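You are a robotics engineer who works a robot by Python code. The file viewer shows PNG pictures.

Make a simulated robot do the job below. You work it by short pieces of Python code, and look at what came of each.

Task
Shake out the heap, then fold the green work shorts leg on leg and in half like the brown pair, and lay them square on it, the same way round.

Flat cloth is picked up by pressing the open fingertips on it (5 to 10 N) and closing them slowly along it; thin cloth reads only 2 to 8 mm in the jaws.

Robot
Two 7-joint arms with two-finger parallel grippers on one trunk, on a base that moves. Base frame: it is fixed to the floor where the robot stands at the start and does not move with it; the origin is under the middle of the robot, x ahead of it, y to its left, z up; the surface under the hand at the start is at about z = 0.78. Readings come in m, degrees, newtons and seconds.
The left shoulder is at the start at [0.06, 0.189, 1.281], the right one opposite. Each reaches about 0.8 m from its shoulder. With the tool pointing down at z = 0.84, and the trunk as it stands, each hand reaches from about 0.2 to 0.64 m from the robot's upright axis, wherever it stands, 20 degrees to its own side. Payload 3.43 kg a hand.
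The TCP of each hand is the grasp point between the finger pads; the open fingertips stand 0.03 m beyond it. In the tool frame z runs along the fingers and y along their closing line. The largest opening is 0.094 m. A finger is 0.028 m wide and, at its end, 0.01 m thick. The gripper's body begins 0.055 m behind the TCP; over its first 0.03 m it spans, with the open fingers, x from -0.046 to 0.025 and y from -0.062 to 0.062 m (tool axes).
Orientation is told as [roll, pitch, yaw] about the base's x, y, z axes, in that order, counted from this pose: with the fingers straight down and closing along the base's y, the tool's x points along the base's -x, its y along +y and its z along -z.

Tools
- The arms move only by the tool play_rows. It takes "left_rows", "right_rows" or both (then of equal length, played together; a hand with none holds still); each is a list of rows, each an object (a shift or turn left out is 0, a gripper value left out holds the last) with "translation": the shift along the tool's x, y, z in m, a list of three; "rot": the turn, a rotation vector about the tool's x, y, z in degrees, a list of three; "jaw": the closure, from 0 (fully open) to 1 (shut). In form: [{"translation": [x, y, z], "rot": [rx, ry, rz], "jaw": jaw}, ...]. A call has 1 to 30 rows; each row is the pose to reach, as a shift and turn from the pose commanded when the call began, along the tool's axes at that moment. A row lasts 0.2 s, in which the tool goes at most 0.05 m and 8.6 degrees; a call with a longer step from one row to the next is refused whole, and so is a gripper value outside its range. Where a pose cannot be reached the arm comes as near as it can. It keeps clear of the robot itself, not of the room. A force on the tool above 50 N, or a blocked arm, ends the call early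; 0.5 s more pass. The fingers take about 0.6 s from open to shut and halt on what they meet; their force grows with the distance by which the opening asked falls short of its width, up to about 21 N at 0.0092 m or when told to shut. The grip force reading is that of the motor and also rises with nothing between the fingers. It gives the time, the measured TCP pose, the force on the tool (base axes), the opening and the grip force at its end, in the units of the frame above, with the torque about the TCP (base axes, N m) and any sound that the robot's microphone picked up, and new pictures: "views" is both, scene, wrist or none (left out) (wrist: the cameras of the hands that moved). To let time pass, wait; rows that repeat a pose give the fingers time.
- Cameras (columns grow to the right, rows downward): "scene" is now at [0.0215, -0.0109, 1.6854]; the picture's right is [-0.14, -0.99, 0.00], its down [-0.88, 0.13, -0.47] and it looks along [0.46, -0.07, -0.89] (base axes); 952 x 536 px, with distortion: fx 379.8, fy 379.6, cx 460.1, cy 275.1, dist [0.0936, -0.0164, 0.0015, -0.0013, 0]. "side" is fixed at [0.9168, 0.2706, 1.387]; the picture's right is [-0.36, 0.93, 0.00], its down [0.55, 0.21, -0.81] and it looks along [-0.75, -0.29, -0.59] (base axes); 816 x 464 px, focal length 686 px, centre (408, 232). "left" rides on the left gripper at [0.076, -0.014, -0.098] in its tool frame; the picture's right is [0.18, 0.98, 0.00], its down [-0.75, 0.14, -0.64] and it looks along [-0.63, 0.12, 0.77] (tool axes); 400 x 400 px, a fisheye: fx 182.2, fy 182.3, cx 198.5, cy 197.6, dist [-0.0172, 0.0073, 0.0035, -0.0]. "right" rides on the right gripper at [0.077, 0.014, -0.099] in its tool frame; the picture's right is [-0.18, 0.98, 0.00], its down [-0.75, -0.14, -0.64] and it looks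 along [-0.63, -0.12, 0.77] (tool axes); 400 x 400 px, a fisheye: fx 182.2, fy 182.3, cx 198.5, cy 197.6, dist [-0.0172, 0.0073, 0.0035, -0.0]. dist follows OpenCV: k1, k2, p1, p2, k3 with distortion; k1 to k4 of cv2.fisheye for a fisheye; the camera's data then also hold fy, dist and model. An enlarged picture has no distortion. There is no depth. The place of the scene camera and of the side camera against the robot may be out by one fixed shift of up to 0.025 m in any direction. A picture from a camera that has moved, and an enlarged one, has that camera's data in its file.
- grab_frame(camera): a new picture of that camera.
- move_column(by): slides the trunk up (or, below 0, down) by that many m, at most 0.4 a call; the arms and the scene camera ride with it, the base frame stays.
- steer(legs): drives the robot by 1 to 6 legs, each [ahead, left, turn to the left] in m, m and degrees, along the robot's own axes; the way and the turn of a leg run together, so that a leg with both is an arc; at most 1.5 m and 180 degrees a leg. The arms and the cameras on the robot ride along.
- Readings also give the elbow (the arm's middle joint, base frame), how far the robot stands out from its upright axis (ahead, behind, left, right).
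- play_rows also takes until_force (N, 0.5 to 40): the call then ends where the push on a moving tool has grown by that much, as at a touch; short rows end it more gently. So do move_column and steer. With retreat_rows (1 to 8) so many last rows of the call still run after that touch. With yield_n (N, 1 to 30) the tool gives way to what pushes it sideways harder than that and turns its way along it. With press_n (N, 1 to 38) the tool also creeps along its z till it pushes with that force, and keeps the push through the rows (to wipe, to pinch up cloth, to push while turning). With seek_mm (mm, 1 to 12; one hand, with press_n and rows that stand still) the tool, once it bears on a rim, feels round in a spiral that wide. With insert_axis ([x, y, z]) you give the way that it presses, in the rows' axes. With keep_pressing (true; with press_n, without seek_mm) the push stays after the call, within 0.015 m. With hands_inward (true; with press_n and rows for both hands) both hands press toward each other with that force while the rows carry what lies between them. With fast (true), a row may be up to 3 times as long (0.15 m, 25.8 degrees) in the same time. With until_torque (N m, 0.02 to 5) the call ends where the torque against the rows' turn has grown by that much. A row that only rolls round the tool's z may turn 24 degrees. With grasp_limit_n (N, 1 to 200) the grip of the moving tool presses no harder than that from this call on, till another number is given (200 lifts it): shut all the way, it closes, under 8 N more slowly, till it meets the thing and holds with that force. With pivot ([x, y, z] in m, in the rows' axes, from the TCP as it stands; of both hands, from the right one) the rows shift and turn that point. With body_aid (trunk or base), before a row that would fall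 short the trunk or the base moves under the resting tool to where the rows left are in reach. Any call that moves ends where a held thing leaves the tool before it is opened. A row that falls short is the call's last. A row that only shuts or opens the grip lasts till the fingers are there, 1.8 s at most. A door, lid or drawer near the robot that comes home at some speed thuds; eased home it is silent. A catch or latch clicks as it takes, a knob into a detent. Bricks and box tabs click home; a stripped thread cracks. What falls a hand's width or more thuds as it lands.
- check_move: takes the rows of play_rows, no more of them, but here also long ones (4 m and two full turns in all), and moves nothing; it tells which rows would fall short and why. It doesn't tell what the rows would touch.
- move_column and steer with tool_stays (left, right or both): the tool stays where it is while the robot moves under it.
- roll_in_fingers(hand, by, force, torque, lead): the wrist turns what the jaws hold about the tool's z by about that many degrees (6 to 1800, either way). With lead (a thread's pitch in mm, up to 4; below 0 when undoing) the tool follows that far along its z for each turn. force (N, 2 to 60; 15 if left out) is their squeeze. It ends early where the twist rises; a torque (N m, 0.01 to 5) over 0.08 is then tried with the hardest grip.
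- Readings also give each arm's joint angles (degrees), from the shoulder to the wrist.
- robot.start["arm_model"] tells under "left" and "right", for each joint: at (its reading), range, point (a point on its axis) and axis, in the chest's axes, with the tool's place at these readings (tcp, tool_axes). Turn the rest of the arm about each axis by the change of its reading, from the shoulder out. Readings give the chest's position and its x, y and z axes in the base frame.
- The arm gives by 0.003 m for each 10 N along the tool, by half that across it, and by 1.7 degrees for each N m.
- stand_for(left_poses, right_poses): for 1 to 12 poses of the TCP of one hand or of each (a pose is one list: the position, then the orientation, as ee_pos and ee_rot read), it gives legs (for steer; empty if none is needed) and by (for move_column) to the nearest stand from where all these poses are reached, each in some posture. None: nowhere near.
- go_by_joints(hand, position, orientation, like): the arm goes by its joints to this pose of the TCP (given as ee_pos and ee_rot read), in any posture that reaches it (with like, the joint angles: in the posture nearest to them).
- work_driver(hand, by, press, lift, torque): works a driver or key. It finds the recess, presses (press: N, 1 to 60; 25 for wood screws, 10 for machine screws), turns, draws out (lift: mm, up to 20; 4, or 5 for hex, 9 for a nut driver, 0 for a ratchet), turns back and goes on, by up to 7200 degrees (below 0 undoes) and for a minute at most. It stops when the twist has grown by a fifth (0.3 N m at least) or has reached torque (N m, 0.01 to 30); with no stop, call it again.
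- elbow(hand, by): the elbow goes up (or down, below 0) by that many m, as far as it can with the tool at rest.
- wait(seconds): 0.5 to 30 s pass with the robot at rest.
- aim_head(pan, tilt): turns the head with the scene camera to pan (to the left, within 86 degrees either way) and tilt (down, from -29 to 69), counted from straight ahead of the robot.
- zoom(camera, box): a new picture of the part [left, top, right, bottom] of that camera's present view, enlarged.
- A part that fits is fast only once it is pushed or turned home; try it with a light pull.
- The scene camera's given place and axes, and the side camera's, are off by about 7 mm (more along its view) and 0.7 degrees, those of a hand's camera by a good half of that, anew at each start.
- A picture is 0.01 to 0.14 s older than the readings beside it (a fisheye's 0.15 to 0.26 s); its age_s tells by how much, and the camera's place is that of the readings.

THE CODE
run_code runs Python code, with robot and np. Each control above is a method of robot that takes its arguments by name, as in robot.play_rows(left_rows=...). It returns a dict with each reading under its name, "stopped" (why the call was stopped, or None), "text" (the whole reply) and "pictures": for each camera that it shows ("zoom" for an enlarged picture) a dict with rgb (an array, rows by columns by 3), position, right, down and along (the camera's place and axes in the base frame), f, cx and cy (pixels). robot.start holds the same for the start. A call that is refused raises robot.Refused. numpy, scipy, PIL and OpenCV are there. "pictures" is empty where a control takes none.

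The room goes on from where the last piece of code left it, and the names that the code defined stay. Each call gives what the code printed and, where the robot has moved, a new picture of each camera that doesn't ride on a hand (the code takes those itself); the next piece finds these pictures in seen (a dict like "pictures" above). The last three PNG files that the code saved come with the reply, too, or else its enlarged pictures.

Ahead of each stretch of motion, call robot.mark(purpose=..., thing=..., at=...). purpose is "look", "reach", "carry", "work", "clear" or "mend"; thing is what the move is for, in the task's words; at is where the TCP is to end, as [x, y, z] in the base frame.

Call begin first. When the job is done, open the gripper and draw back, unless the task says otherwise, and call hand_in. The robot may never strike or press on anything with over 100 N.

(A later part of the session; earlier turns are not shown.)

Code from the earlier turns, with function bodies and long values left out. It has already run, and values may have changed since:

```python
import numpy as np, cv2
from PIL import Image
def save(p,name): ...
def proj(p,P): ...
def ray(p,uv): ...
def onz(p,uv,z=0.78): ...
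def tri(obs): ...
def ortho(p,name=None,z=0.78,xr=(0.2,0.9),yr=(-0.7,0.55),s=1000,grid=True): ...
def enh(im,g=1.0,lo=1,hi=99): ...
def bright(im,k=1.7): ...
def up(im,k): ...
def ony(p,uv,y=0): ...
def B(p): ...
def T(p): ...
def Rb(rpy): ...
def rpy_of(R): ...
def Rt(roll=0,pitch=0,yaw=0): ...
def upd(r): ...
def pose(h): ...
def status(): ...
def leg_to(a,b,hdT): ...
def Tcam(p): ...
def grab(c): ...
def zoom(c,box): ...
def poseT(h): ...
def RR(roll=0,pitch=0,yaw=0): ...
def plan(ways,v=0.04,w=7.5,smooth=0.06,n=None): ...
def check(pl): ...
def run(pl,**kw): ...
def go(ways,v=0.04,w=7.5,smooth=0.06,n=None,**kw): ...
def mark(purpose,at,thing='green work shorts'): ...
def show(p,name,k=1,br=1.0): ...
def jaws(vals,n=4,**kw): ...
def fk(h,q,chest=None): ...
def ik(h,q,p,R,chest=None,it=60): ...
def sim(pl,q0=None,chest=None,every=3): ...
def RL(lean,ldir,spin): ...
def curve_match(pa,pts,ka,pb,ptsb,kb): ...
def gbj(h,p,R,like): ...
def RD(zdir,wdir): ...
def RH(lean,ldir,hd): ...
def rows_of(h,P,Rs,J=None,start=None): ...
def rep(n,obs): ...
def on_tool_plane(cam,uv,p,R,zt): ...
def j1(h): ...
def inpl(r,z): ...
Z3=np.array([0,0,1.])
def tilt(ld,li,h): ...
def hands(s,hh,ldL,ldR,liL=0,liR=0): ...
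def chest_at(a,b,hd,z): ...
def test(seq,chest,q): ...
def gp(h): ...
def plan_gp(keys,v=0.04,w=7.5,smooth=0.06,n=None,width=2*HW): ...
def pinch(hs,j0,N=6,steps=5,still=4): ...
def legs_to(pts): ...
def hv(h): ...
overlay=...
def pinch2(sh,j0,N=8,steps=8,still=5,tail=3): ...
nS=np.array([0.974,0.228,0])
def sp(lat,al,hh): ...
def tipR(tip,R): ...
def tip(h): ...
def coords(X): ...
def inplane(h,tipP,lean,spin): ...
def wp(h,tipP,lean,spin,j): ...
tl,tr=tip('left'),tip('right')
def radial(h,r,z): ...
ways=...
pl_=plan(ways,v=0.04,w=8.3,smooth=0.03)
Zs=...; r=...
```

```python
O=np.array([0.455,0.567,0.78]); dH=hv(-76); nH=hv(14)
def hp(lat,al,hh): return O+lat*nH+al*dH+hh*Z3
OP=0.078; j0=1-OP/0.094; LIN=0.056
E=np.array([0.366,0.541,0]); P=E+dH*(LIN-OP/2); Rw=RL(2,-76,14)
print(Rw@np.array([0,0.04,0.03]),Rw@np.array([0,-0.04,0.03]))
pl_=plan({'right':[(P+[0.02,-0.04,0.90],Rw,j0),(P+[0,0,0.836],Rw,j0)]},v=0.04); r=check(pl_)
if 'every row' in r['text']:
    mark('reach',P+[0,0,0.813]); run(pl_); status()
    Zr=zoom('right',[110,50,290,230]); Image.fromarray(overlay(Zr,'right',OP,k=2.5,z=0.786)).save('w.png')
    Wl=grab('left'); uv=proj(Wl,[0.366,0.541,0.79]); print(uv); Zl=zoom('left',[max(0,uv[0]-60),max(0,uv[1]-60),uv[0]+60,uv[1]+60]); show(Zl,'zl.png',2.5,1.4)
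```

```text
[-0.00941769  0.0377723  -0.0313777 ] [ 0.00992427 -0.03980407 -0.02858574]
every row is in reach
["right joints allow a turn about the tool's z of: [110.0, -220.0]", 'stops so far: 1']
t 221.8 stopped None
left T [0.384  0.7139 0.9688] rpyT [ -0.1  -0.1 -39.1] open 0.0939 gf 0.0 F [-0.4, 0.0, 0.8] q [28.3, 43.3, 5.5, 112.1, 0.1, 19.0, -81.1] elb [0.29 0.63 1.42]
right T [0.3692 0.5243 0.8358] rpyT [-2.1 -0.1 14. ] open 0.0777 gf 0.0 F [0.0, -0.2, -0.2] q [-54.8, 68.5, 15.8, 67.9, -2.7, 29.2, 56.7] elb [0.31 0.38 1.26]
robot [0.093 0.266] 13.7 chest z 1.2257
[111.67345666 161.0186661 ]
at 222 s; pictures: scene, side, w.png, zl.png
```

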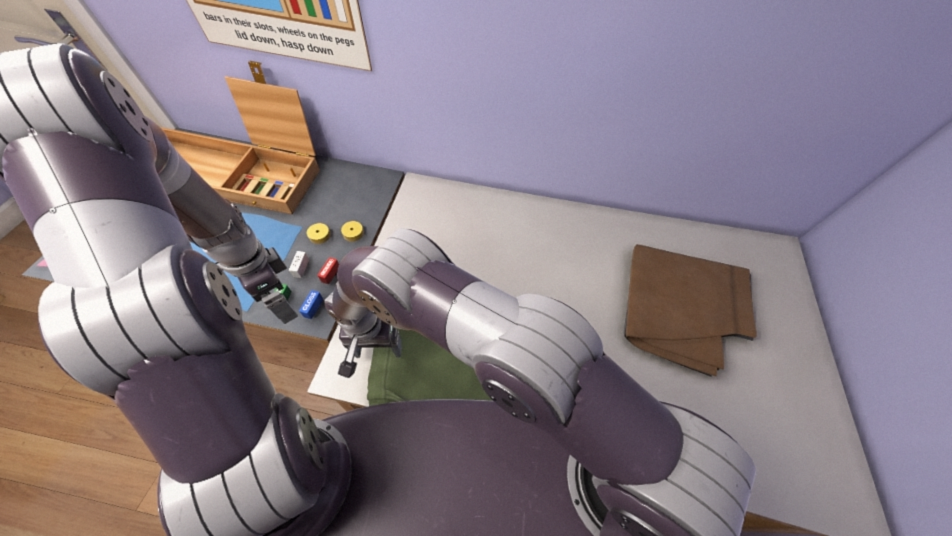

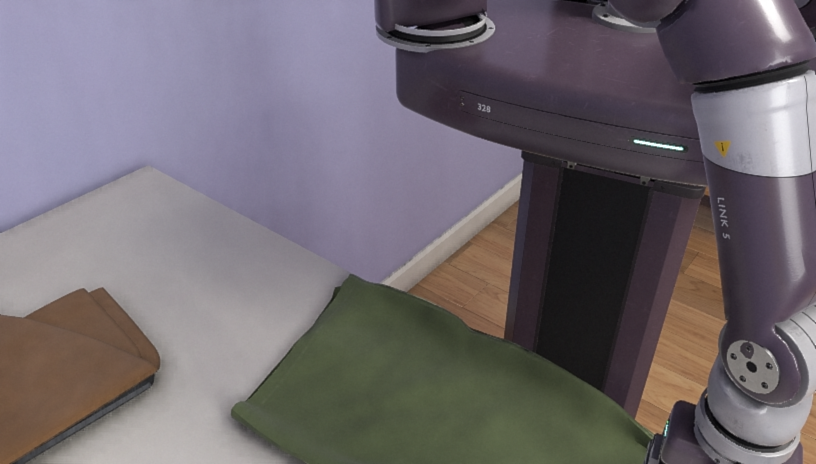

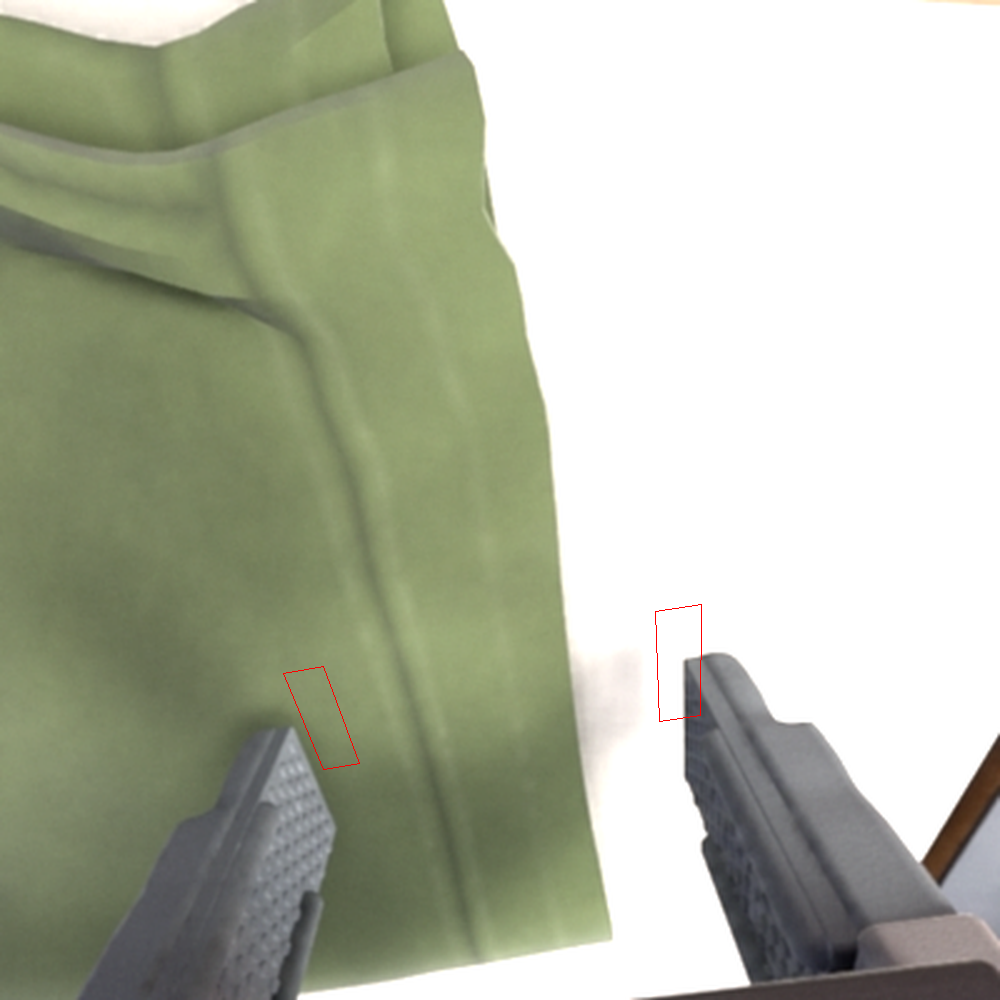

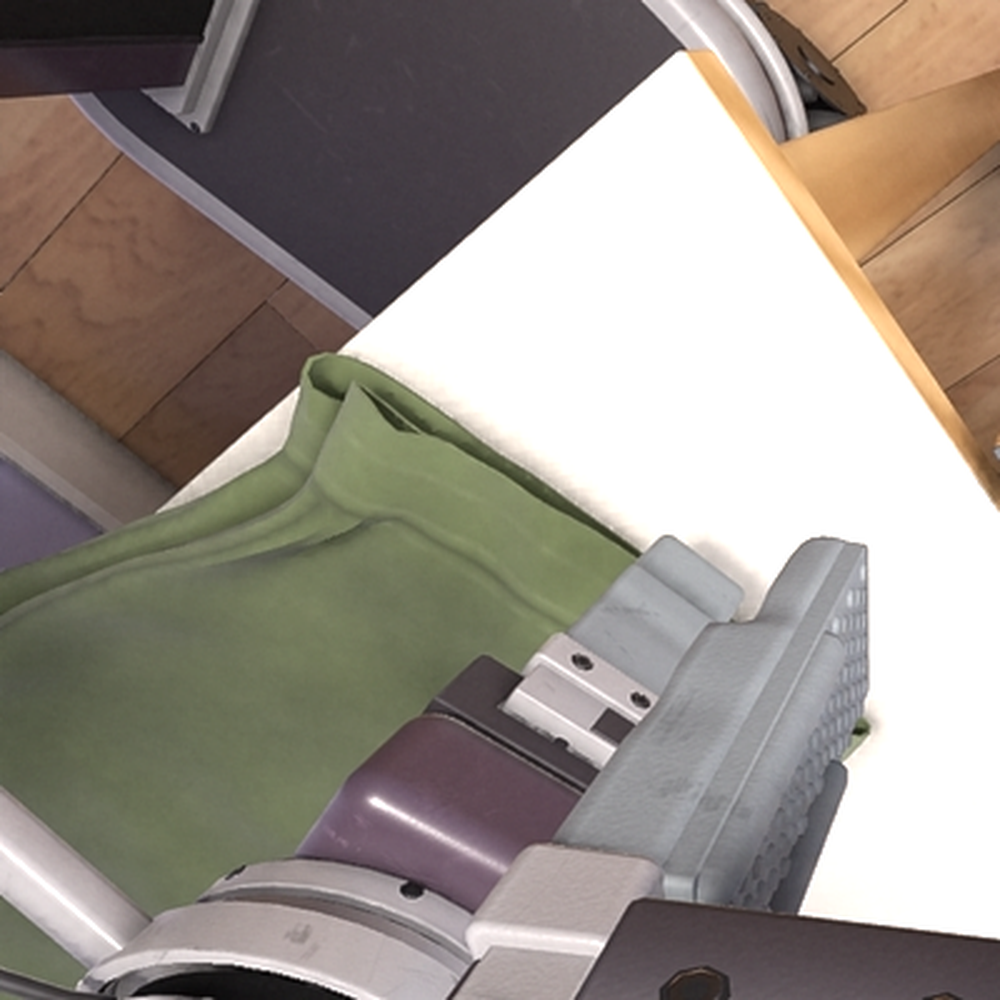

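```python
p,R=poseT('right')
go({'right':[(np.r_[p[:2],0.815],Rw,j0)]},v=0.012); status()
r=pinch2({'right':-0.031},j0,N=9,steps=10,still=6,tail=2); status()
Zr=zoom('right',[130,70,290,230]); show(Zr,'zr.png',2.5,1.6)
Zl=zoom('left',[max(0,uv[0]-60),max(0,uv[1]-60),uv[0]+60,uv[1]+60]); show(Zl,'zl.png',2.5,1.4)
```

```text
["right joints allow a turn about the tool's z of: [110.0, -220.0]", 'stops so far: 1']
t 222.8 stopped None
left T [0.3839 0.7139 0.9688] rpyT [ -0.1  -0.1 -39.1] open 0.0939 gf 0.1 F [-0.5, 0.1, 0.8] q [28.3, 43.3, 5.5, 112.2, 0.1, 19.0, -81.1] elb [0.29 0.63 1.42]
right T [0.3693 0.5249 0.8151] rpyT [-2.1 -0.1 14. ] open 0.0777 gf 0.1 F [0.1, -0.2, -0.1] q [-54.8, 72.4, 15.4, 64.8, -2.7, 28.9, 56.7] elb [0.31 0.39 1.25]
robot [0.093 0.266] 13.7 chest z 1.2257
t 226.6 stopped None
left T [0.3836 0.7138 0.9689] rpyT [ -0.1  -0.1 -39.1] open 0.0939 gf 0.1 F [-0.4, 0.1, 1.2] q [28.3, 43.4, 5.5, 112.1, 0.1, 19.0, -81.0] elb [0.29 0.63 1.42]
right T [0.3773 0.4966 0.8121] rpyT [-1.6 -0.3 14. ] open 0.0096 gf 21.1 F [0.2, 2.4, 8.8] q [-52.4, 68.7, 19.0, 70.2, -3.1, 23.2, 54.8] elb [0.32 0.38 1.25]
robot [0.093 0.266] 13.7 chest z 1.2258
at 227 s; pictures: scene, side, zr.png, zl.png
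```

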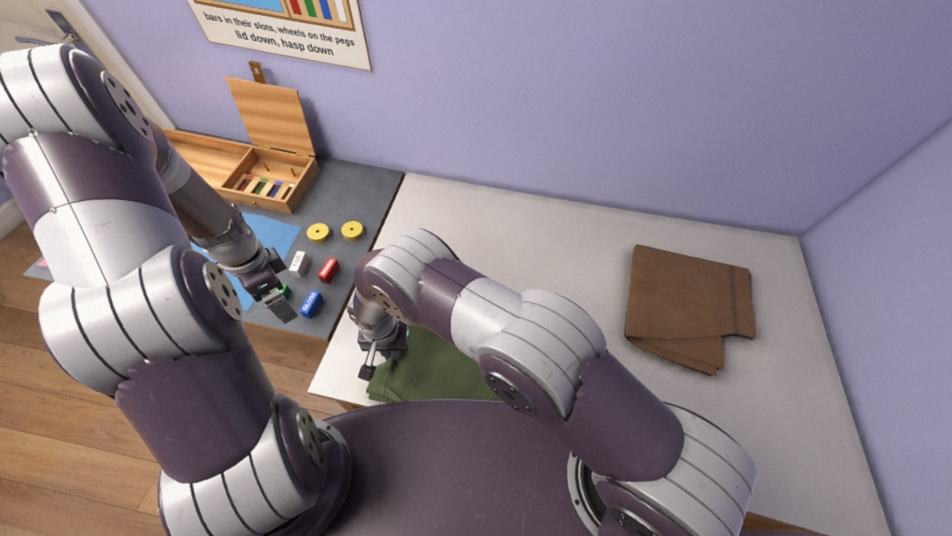

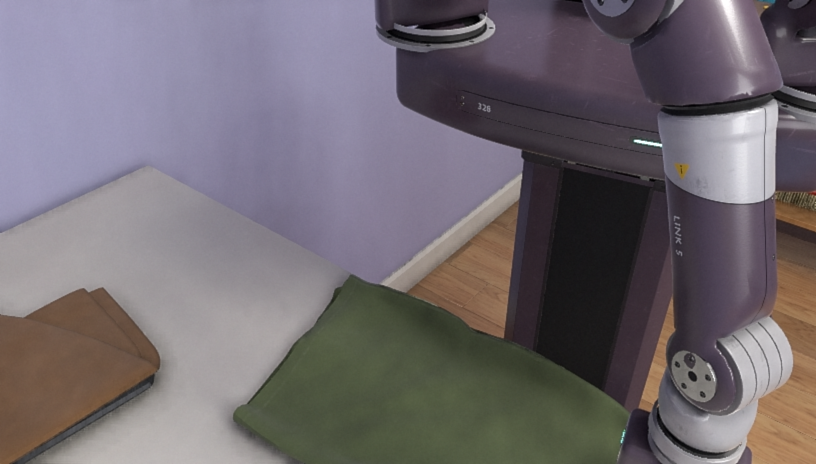

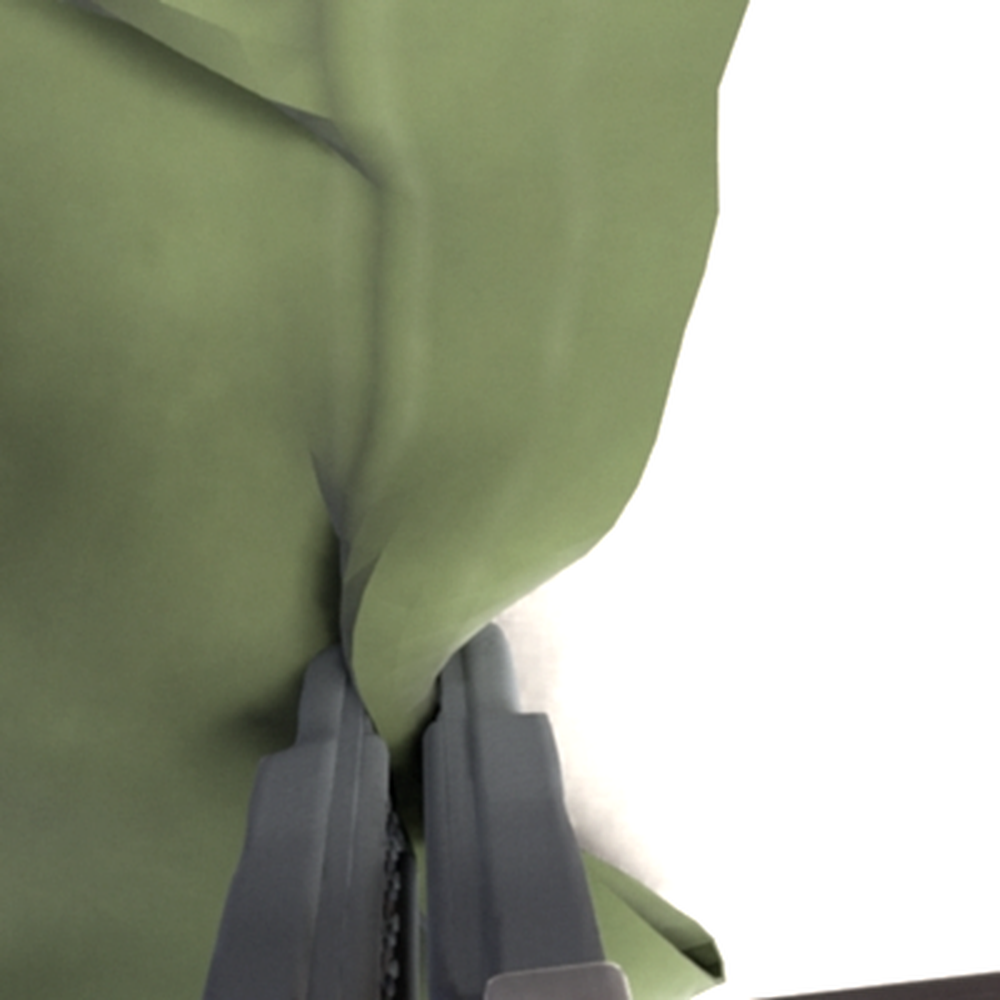

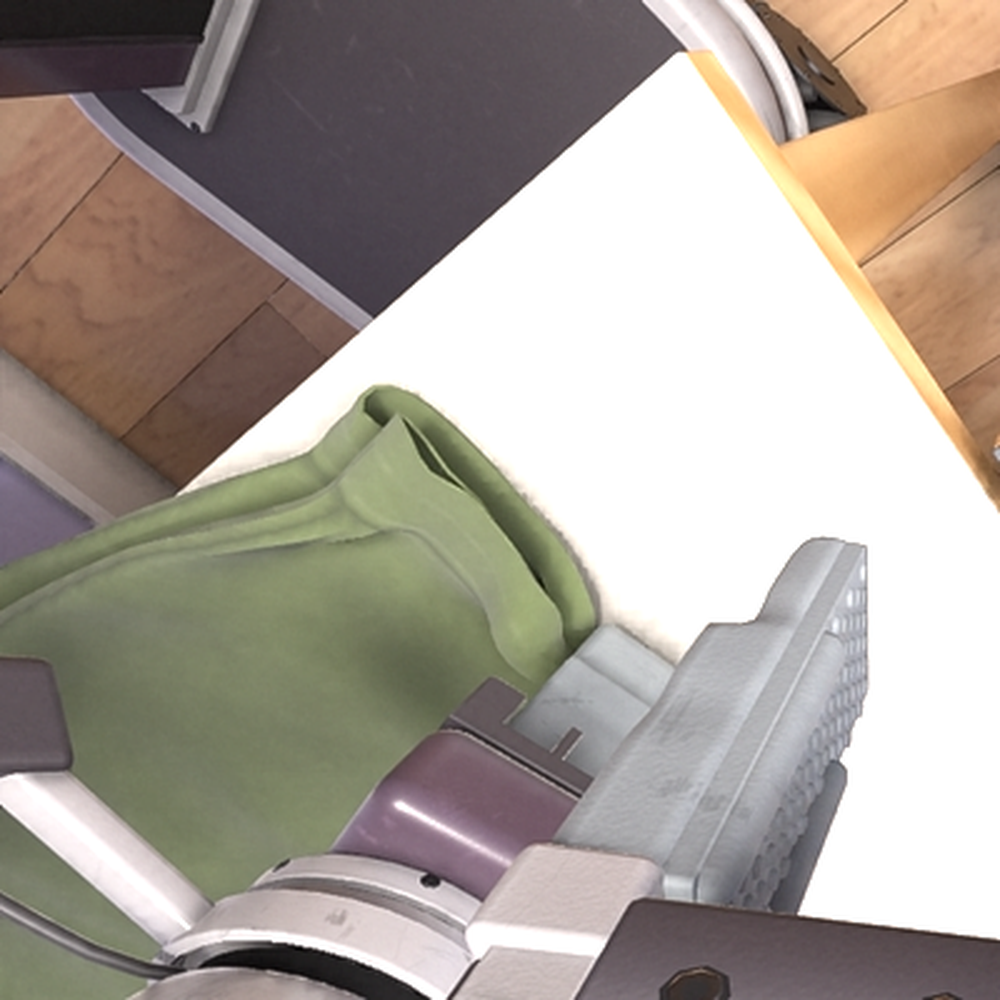

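```python
def hco(X): X=np.asarray(X)-O; return np.array([X@nH,X@dH,X[2]])
print(hco(tip('right')))
lat=-0.093
def Rf(lean): return RL(lean,104,14)
allw=[tipR(hp(lat,0.062,0.05),Rf(0)),tipR(hp(lat,0.125,0.13),Rf(0)),tipR(hp(lat,0.25,0.185),Rf(10)),tipR(hp(lat,0.375,0.14),Rf(28)),tipR(hp(lat,0.44,0.075),Rf(38)),tipR(hp(lat,0.468,0.036),Rf(42))]
pl_=plan({'right':allw},v=0.035,smooth=0.04); sim(pl_,every=3); r=check(pl_)
mark('work',hp(lat,0.47,0.05)); go({'right':allw[:2]},v=0.03); status()
Zl=zoom('left',[40,90,200,250]); show(Zl,'zl.png',2.5,1.4)
Zr=zoom('right',[90,20,330,260]); show(Zr,'zr.png',2.5,1.5)
```

```text
[-0.09227717  0.05035783  0.00211211]
right 0 [-52.  65.  20.  73.  -2.  22.  53.] err 0.000 dq 3 elb [0.32 0.38 1.27]
right 3 [-47.  45.  24.  92.   0.  20.  46.] err 0.000 dq 6 elb [0.33 0.34 1.36]
right 6 [-34.  27.  31. 107.  19.  13.  15.] err 0.000 dq 16 elb [0.34 0.26 1.42]
right 9 [-12.   5.  56. 102.  46.  19. -33.] err 0.000 dq 18 elb [0.35 0.17 1.43]
right 12 [ 16.   8.  71.  87.  51.  34. -64.] err 0.000 dq 9 elb [0.38 0.09 1.38]
right 15 [ 34.  33.  68.  65.  44.  47. -75.] err 0.000 dq 10 elb [0.41 0.01 1.29]
right 17 [ 40.  49.  62.  54.  40.  53. -75.] err 0.000 dq 5 elb [ 0.42 -0.02  1.24]
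every row is in reach
["right joints allow a turn about the tool's z of: [120.0, -210.0]", 'stops so far: 1']
t 228.5 stopped None
left T [0.3841 0.7142 0.9686] rpyT [ -0.1  -0.1 -39.1] open 0.0939 gf 0.1 F [0.3, 0.3, 0.7] q [28.4, 43.4, 5.5, 112.0, 0.2, 19.1, -81.2] elb [0.29 0.63 1.42]
right T [0.3956 0.4217 0.9368] rpyT [-0.5  0.3 14. ] open 0.0087 gf 20.2 F [-0.3, -0.2, -1.0] q [-44.7, 39.6, 24.5, 96.3, -0.5, 20.0, 44.7] elb [0.33 0.32 1.39]
robot [0.093 0.266] 13.7 chest z 1.2259
at 229 s; pictures: scene, side, zl.png, zr.png
```

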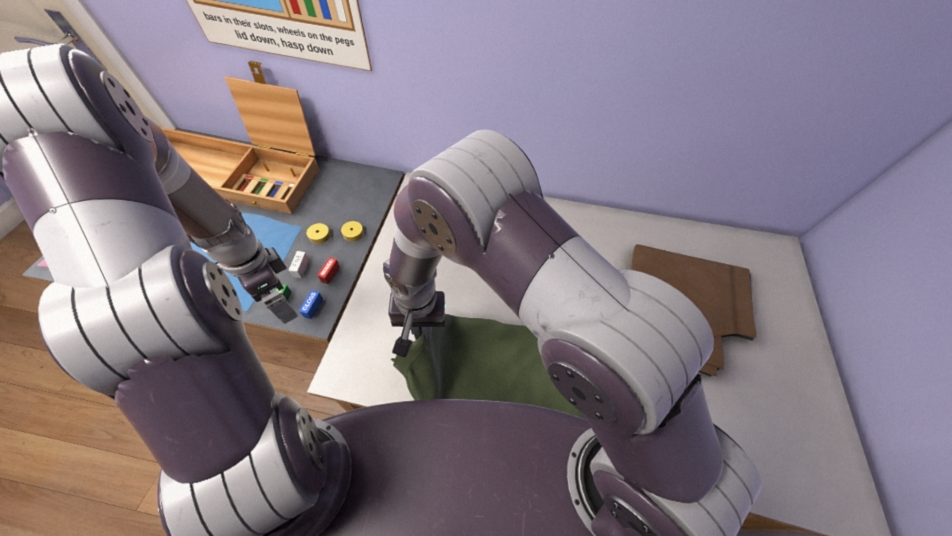

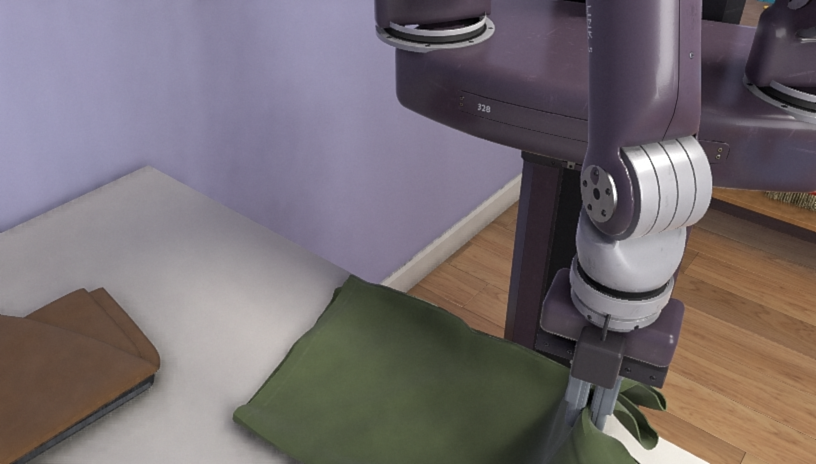

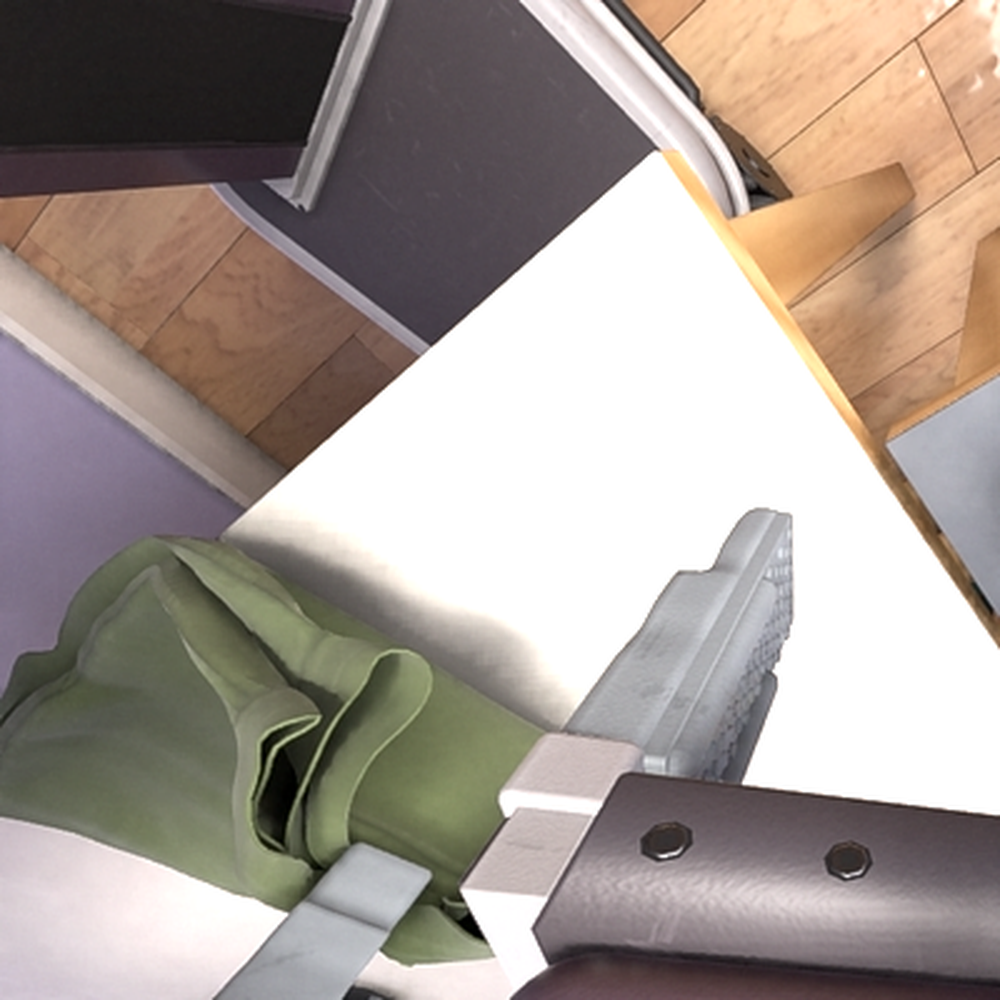

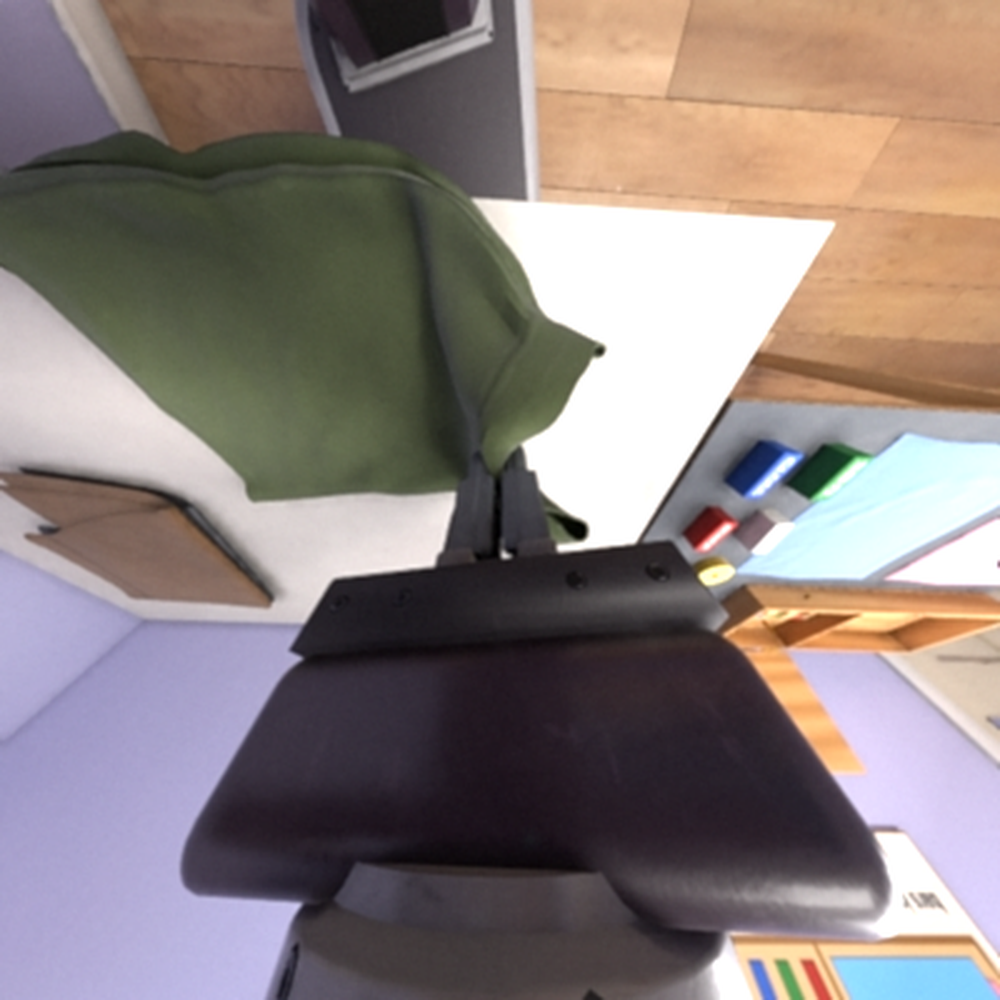

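```python
go({'right':allw[2:]},v=0.035,smooth=0.05); status(); print(hco(tip('right')))
Zs=zoom('scene',[420,280,640,420]); ortho(Zs,'o.png',z=0.80,xr=(0.2,0.65),yr=(-0.08,0.45),s=2000)
Zd=zoom('side',[150,230,560,464]); show(Zd,'zd.png',1.6,1.5)
Wr=grab('right'); show(Wr,'w.png',2,1.4)
```

```text
["right joints allow a turn about the tool's z of: [260.0, -100.0]", 'stops so far: 1']
t 232.8 stopped None
left T [0.3846 0.7133 0.9691] rpyT [ -0.1  -0.  -39.1] open 0.0939 gf 0.2 F [-0.1, 0.1, 1.2] q [28.4, 43.7, 5.1, 112.2, 0.2, 19.0, -81.3] elb [0.29 0.63 1.42]
right T [0.4831 0.0709 0.837 ] rpyT [42.1  0.1 13.9] open 0.0084 gf 19.9 F [-0.2, 0.4, -0.5] q [40.0, 49.8, 58.9, 57.6, 40.6, 51.8, -76.8] elb [ 0.43 -0.02  1.24]
robot [0.093 0.266] 13.7 chest z 1.2258
[-0.09277667  0.46805416  0.03474076]
at 233 s; pictures: scene, side, o.png, zd.png, w.png
```

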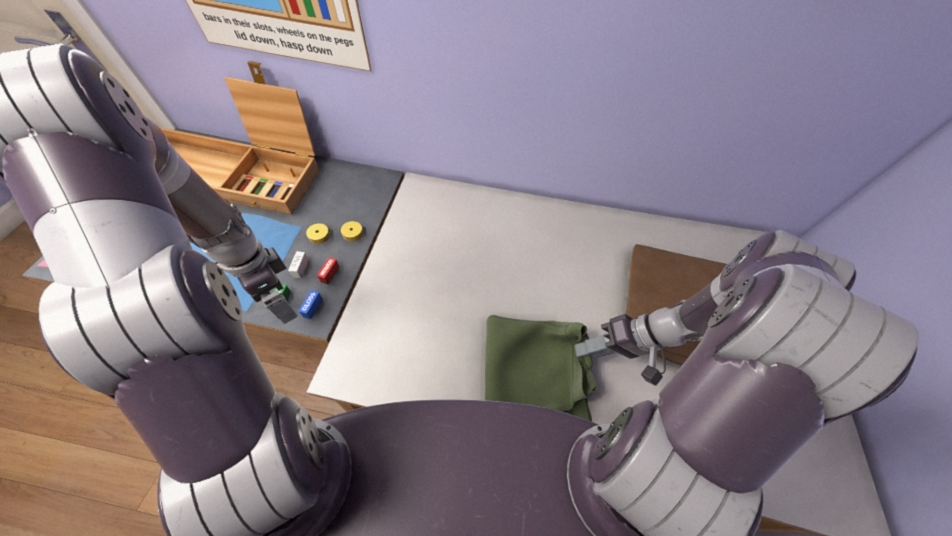

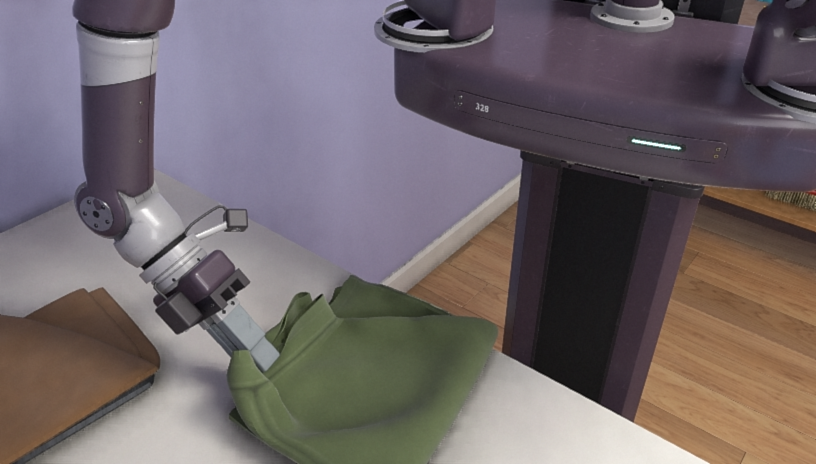

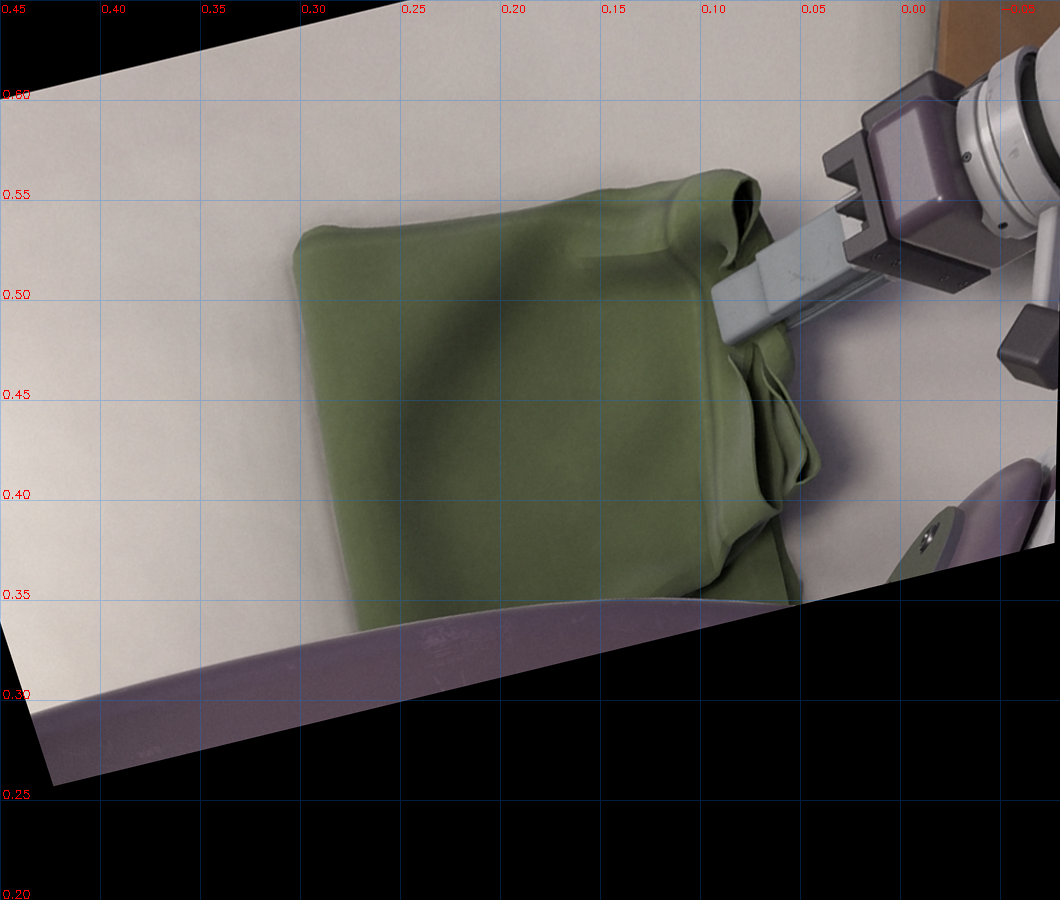

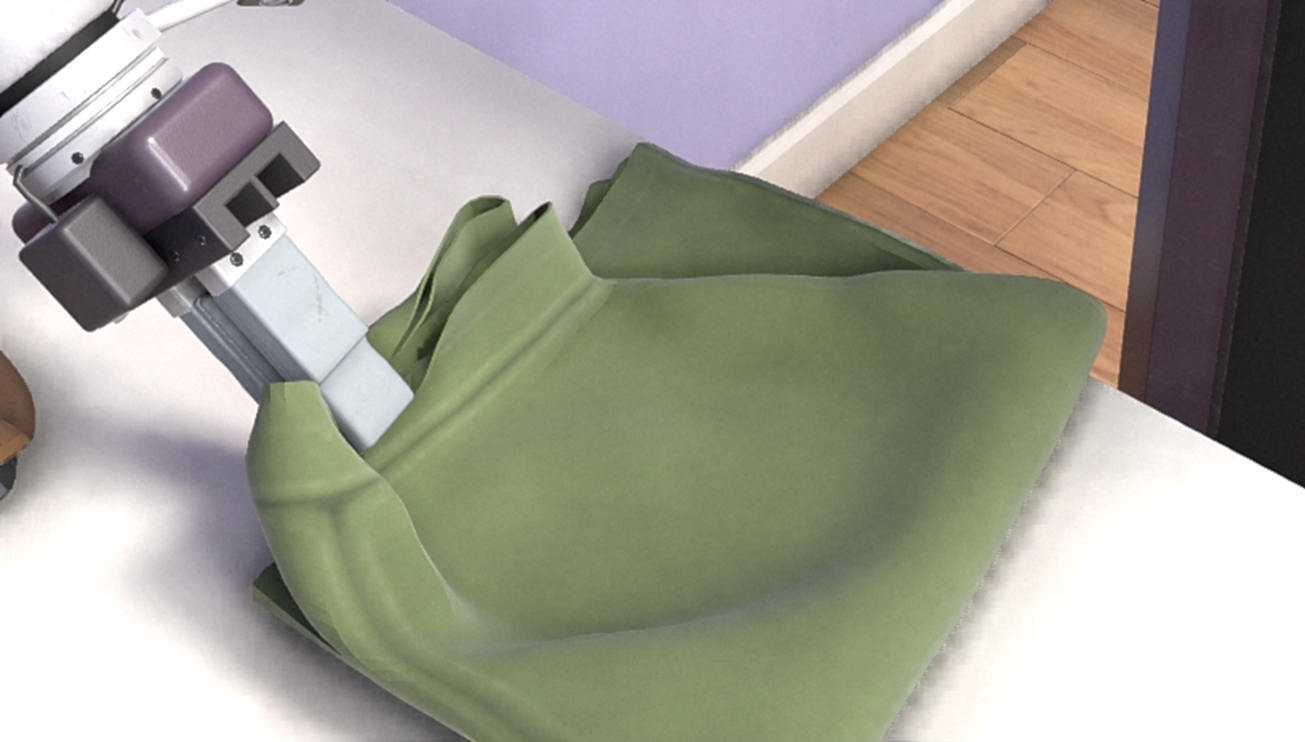

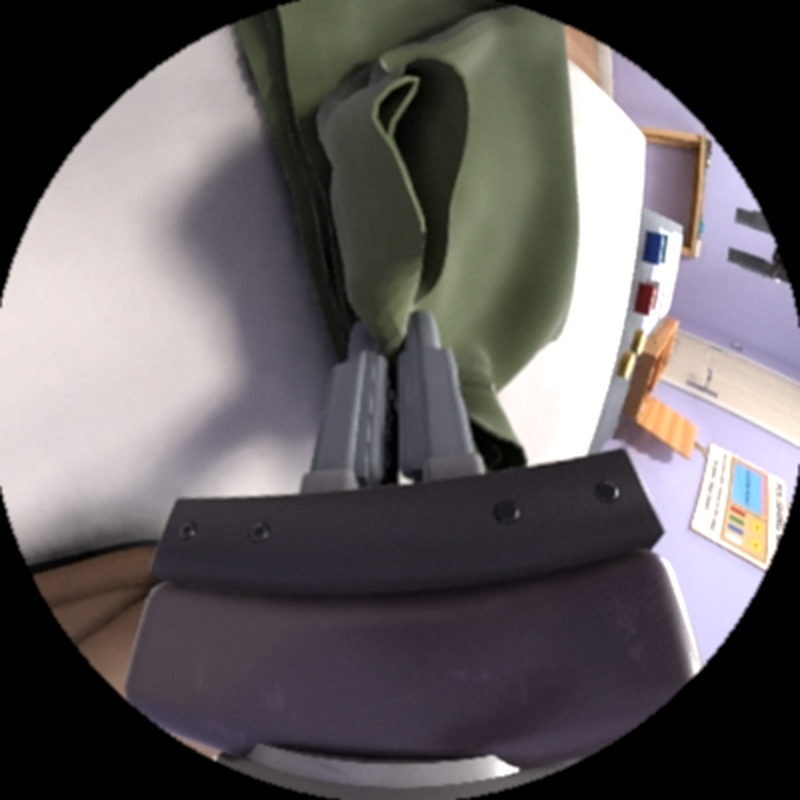

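```python
def tj(tipP,R,j): return (tipP-0.03*R[:,2],R,j)
pl_=plan({'right':[tj(hp(lat,0.487,0.027),Rf(41),1.0)]},v=0.012); r=check(pl_)
if 'every row' in r['text']:
    mark('work',hp(lat,0.5,0.05)); run(pl_)
    mark('clear',hp(lat-0.03,0.56,0.15))
    upd(robot.play_rows(right_rows=[{'jaw':0.68}]))
    pl_=plan({'right':[tj(hp(lat,0.535,0.03),Rf(37),0.68),tj(hp(lat,0.56,0.06),Rf(28),0.68),tj(hp(lat-0.03,0.55,0.15),Rf(0),0.3)]},v=0.025,smooth=0.04); r=check(pl_)
    if 'every row' in r['text']: run(pl_)
    status()
    Zs=zoom('scene',[420,280,640,420]); ortho(Zs,'o.png',z=0.80,xr=(0.2,0.65),yr=(-0.08,0.45),s=2000)
    Zd=zoom('side',[150,230,560,464]); show(Zd,'zd.png',1.6,1.5)
    Wr=grab('right'); show(Wr,'w.png',2,1.4)
```

```text
every row is in reach
["right joints allow a turn about the tool's z of: [250.0, -100.0]", 'stops so far: 1']
every row is in reach
["right joints allow a turn about the tool's z of: [200.0, -140.0]", 'stops so far: 1']
t 237.0 stopped None
left T [0.3846 0.7135 0.969 ] rpyT [ -0.1  -0.  -39.1] open 0.0939 gf 0.0 F [0.1, 0.1, 0.8] q [28.4, 43.1, 6.3, 111.5, 0.2, 19.2, -81.2] elb [0.29 0.63 1.42]
right T [0.469  0.0036 0.9602] rpyT [ 0.  -0.1 13.9] open 0.0654 gf 0.0 F [0.1, -0.4, -0.5] q [32.5, 12.5, 50.9, 103.1, 0.7, 13.3, -33.5] elb [0.38 0.03 1.42]
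robot [0.093 0.266] 13.7 chest z 1.2254
at 237 s; pictures: scene, side, o.png, zd.png, w.png
```

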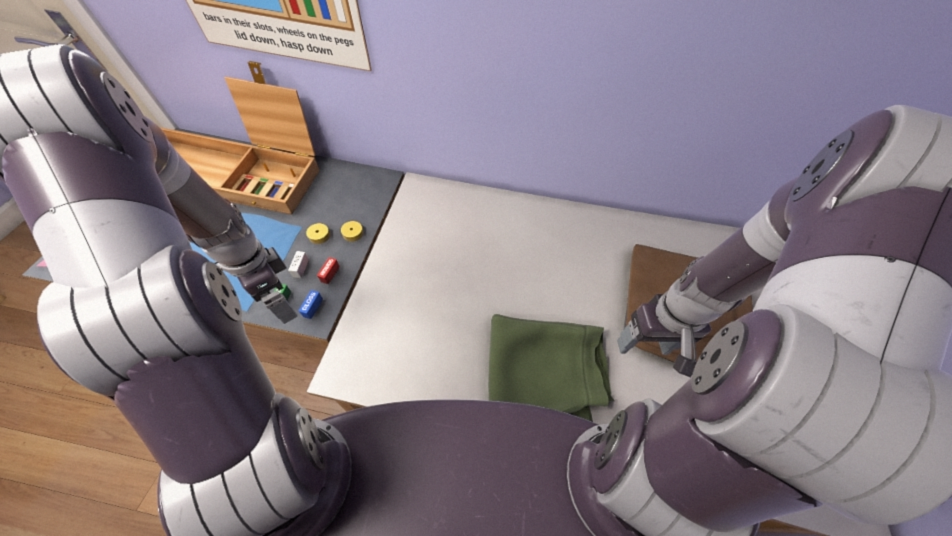

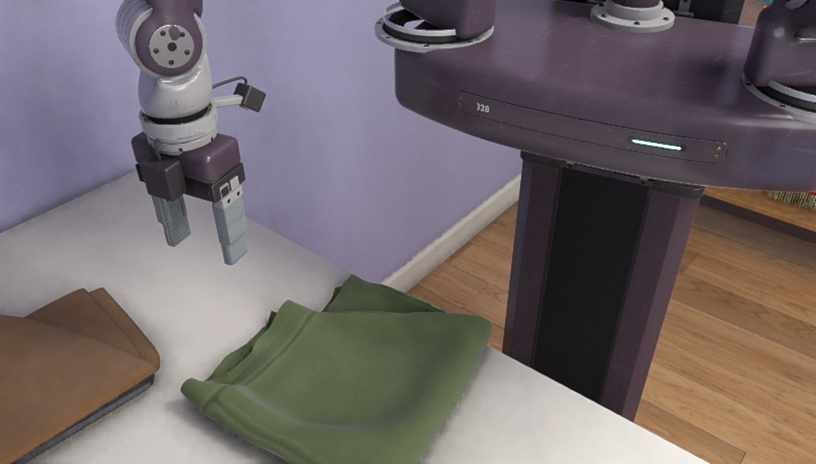

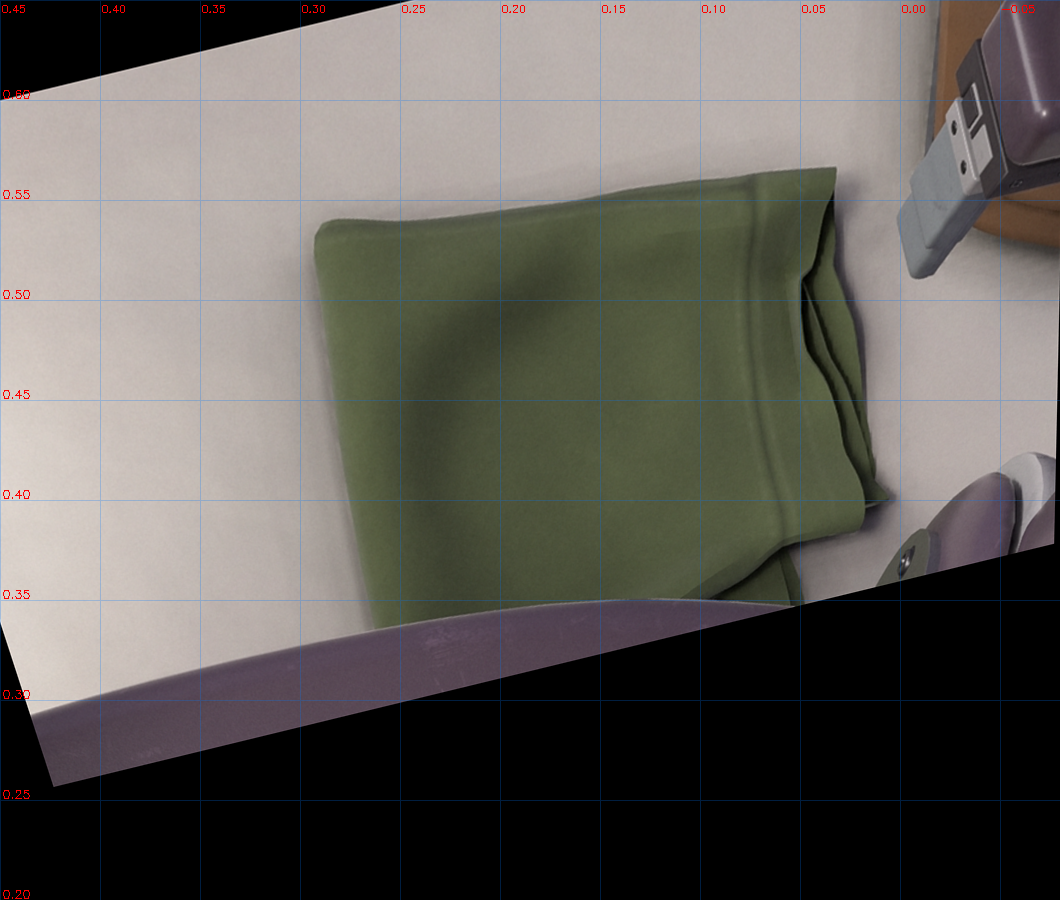

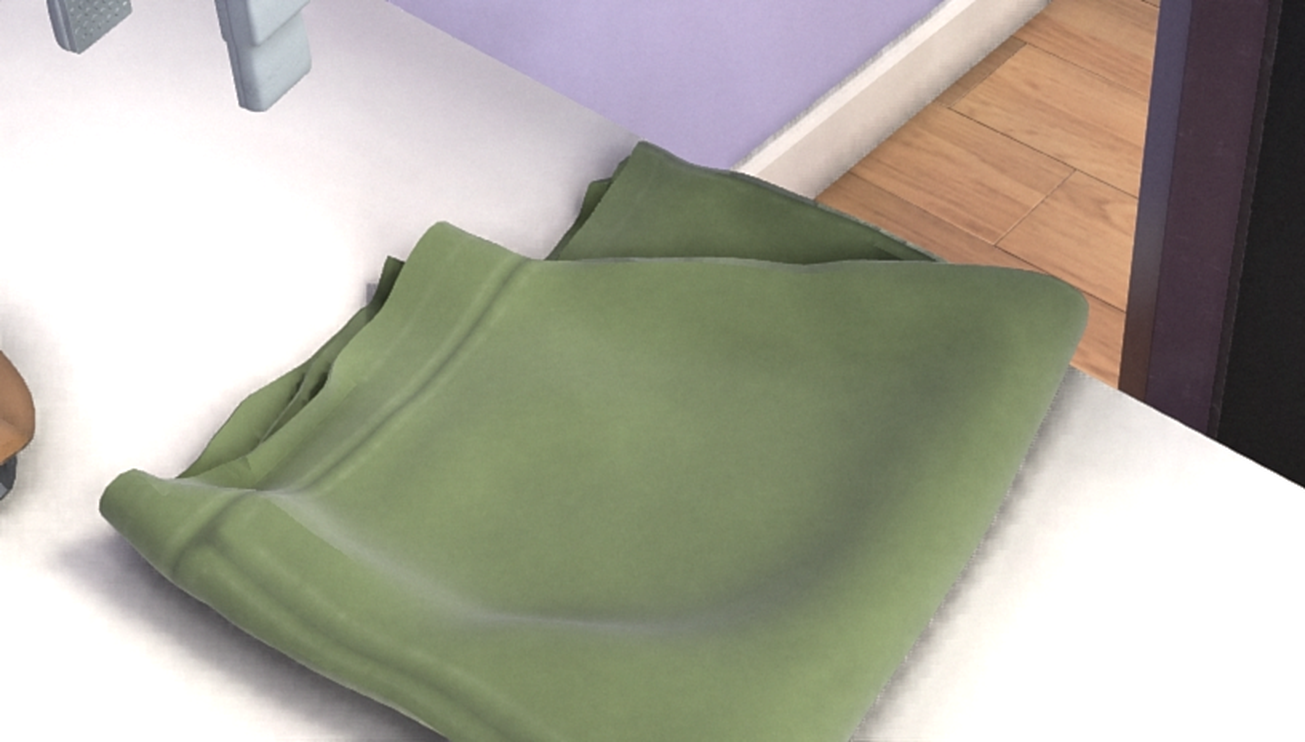

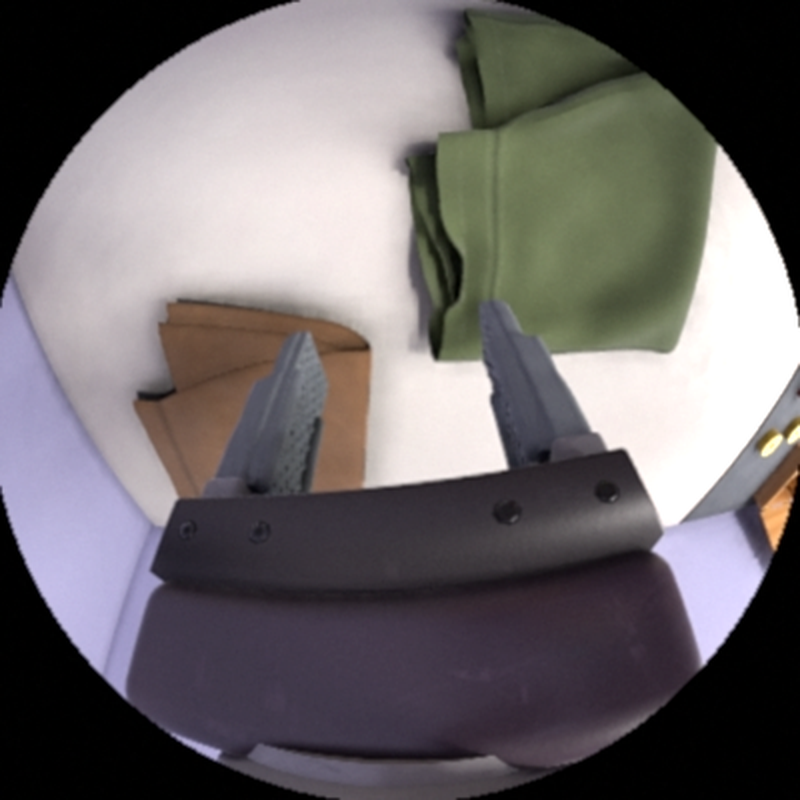

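```python
mark('reach',[0.49,0.27,0.812])
r=upd(robot.steer(legs=legs_to([(0.02,0.41,-35)]))); status()
S=grab('scene'); c=proj(S,[0.42,0.17,0.8]); print(c)
Zs=zoom('scene',[c[0]-110,c[1]-85,c[0]+110,c[1]+85]); ortho(Zs,'o.png',z=0.80,xr=(0.2,0.65),yr=(-0.08,0.45),s=2000); Zs_pk=Zs
show(Zs,'zs.png',1.4,1.6)
```

```text
t 239.7 stopped None
left T [0.5447 0.4811 0.9691] rpyT [ -0.1   0.  -88. ] open 0.0939 gf 0.0 F [0.4, 0.1, 0.4] q [28.4, 43.1, 6.3, 111.4, 0.1, 19.2, -81.2] elb [0.42 0.5  1.42]
right T [ 0.0666 -0.0505  0.9592] rpyT [  0.2   0.  -34.8] open 0.0654 gf 0.0 F [-0.1, 0.0, -0.1] q [32.5, 12.8, 50.8, 102.8, 0.8, 13.6, -33.6] elb [0.03 0.04 1.42]
robot [0.013 0.411] -35.2 chest z 1.2255
[444.24498892 303.79675985]
at 240 s; pictures: scene, side, o.png, zs.png
```

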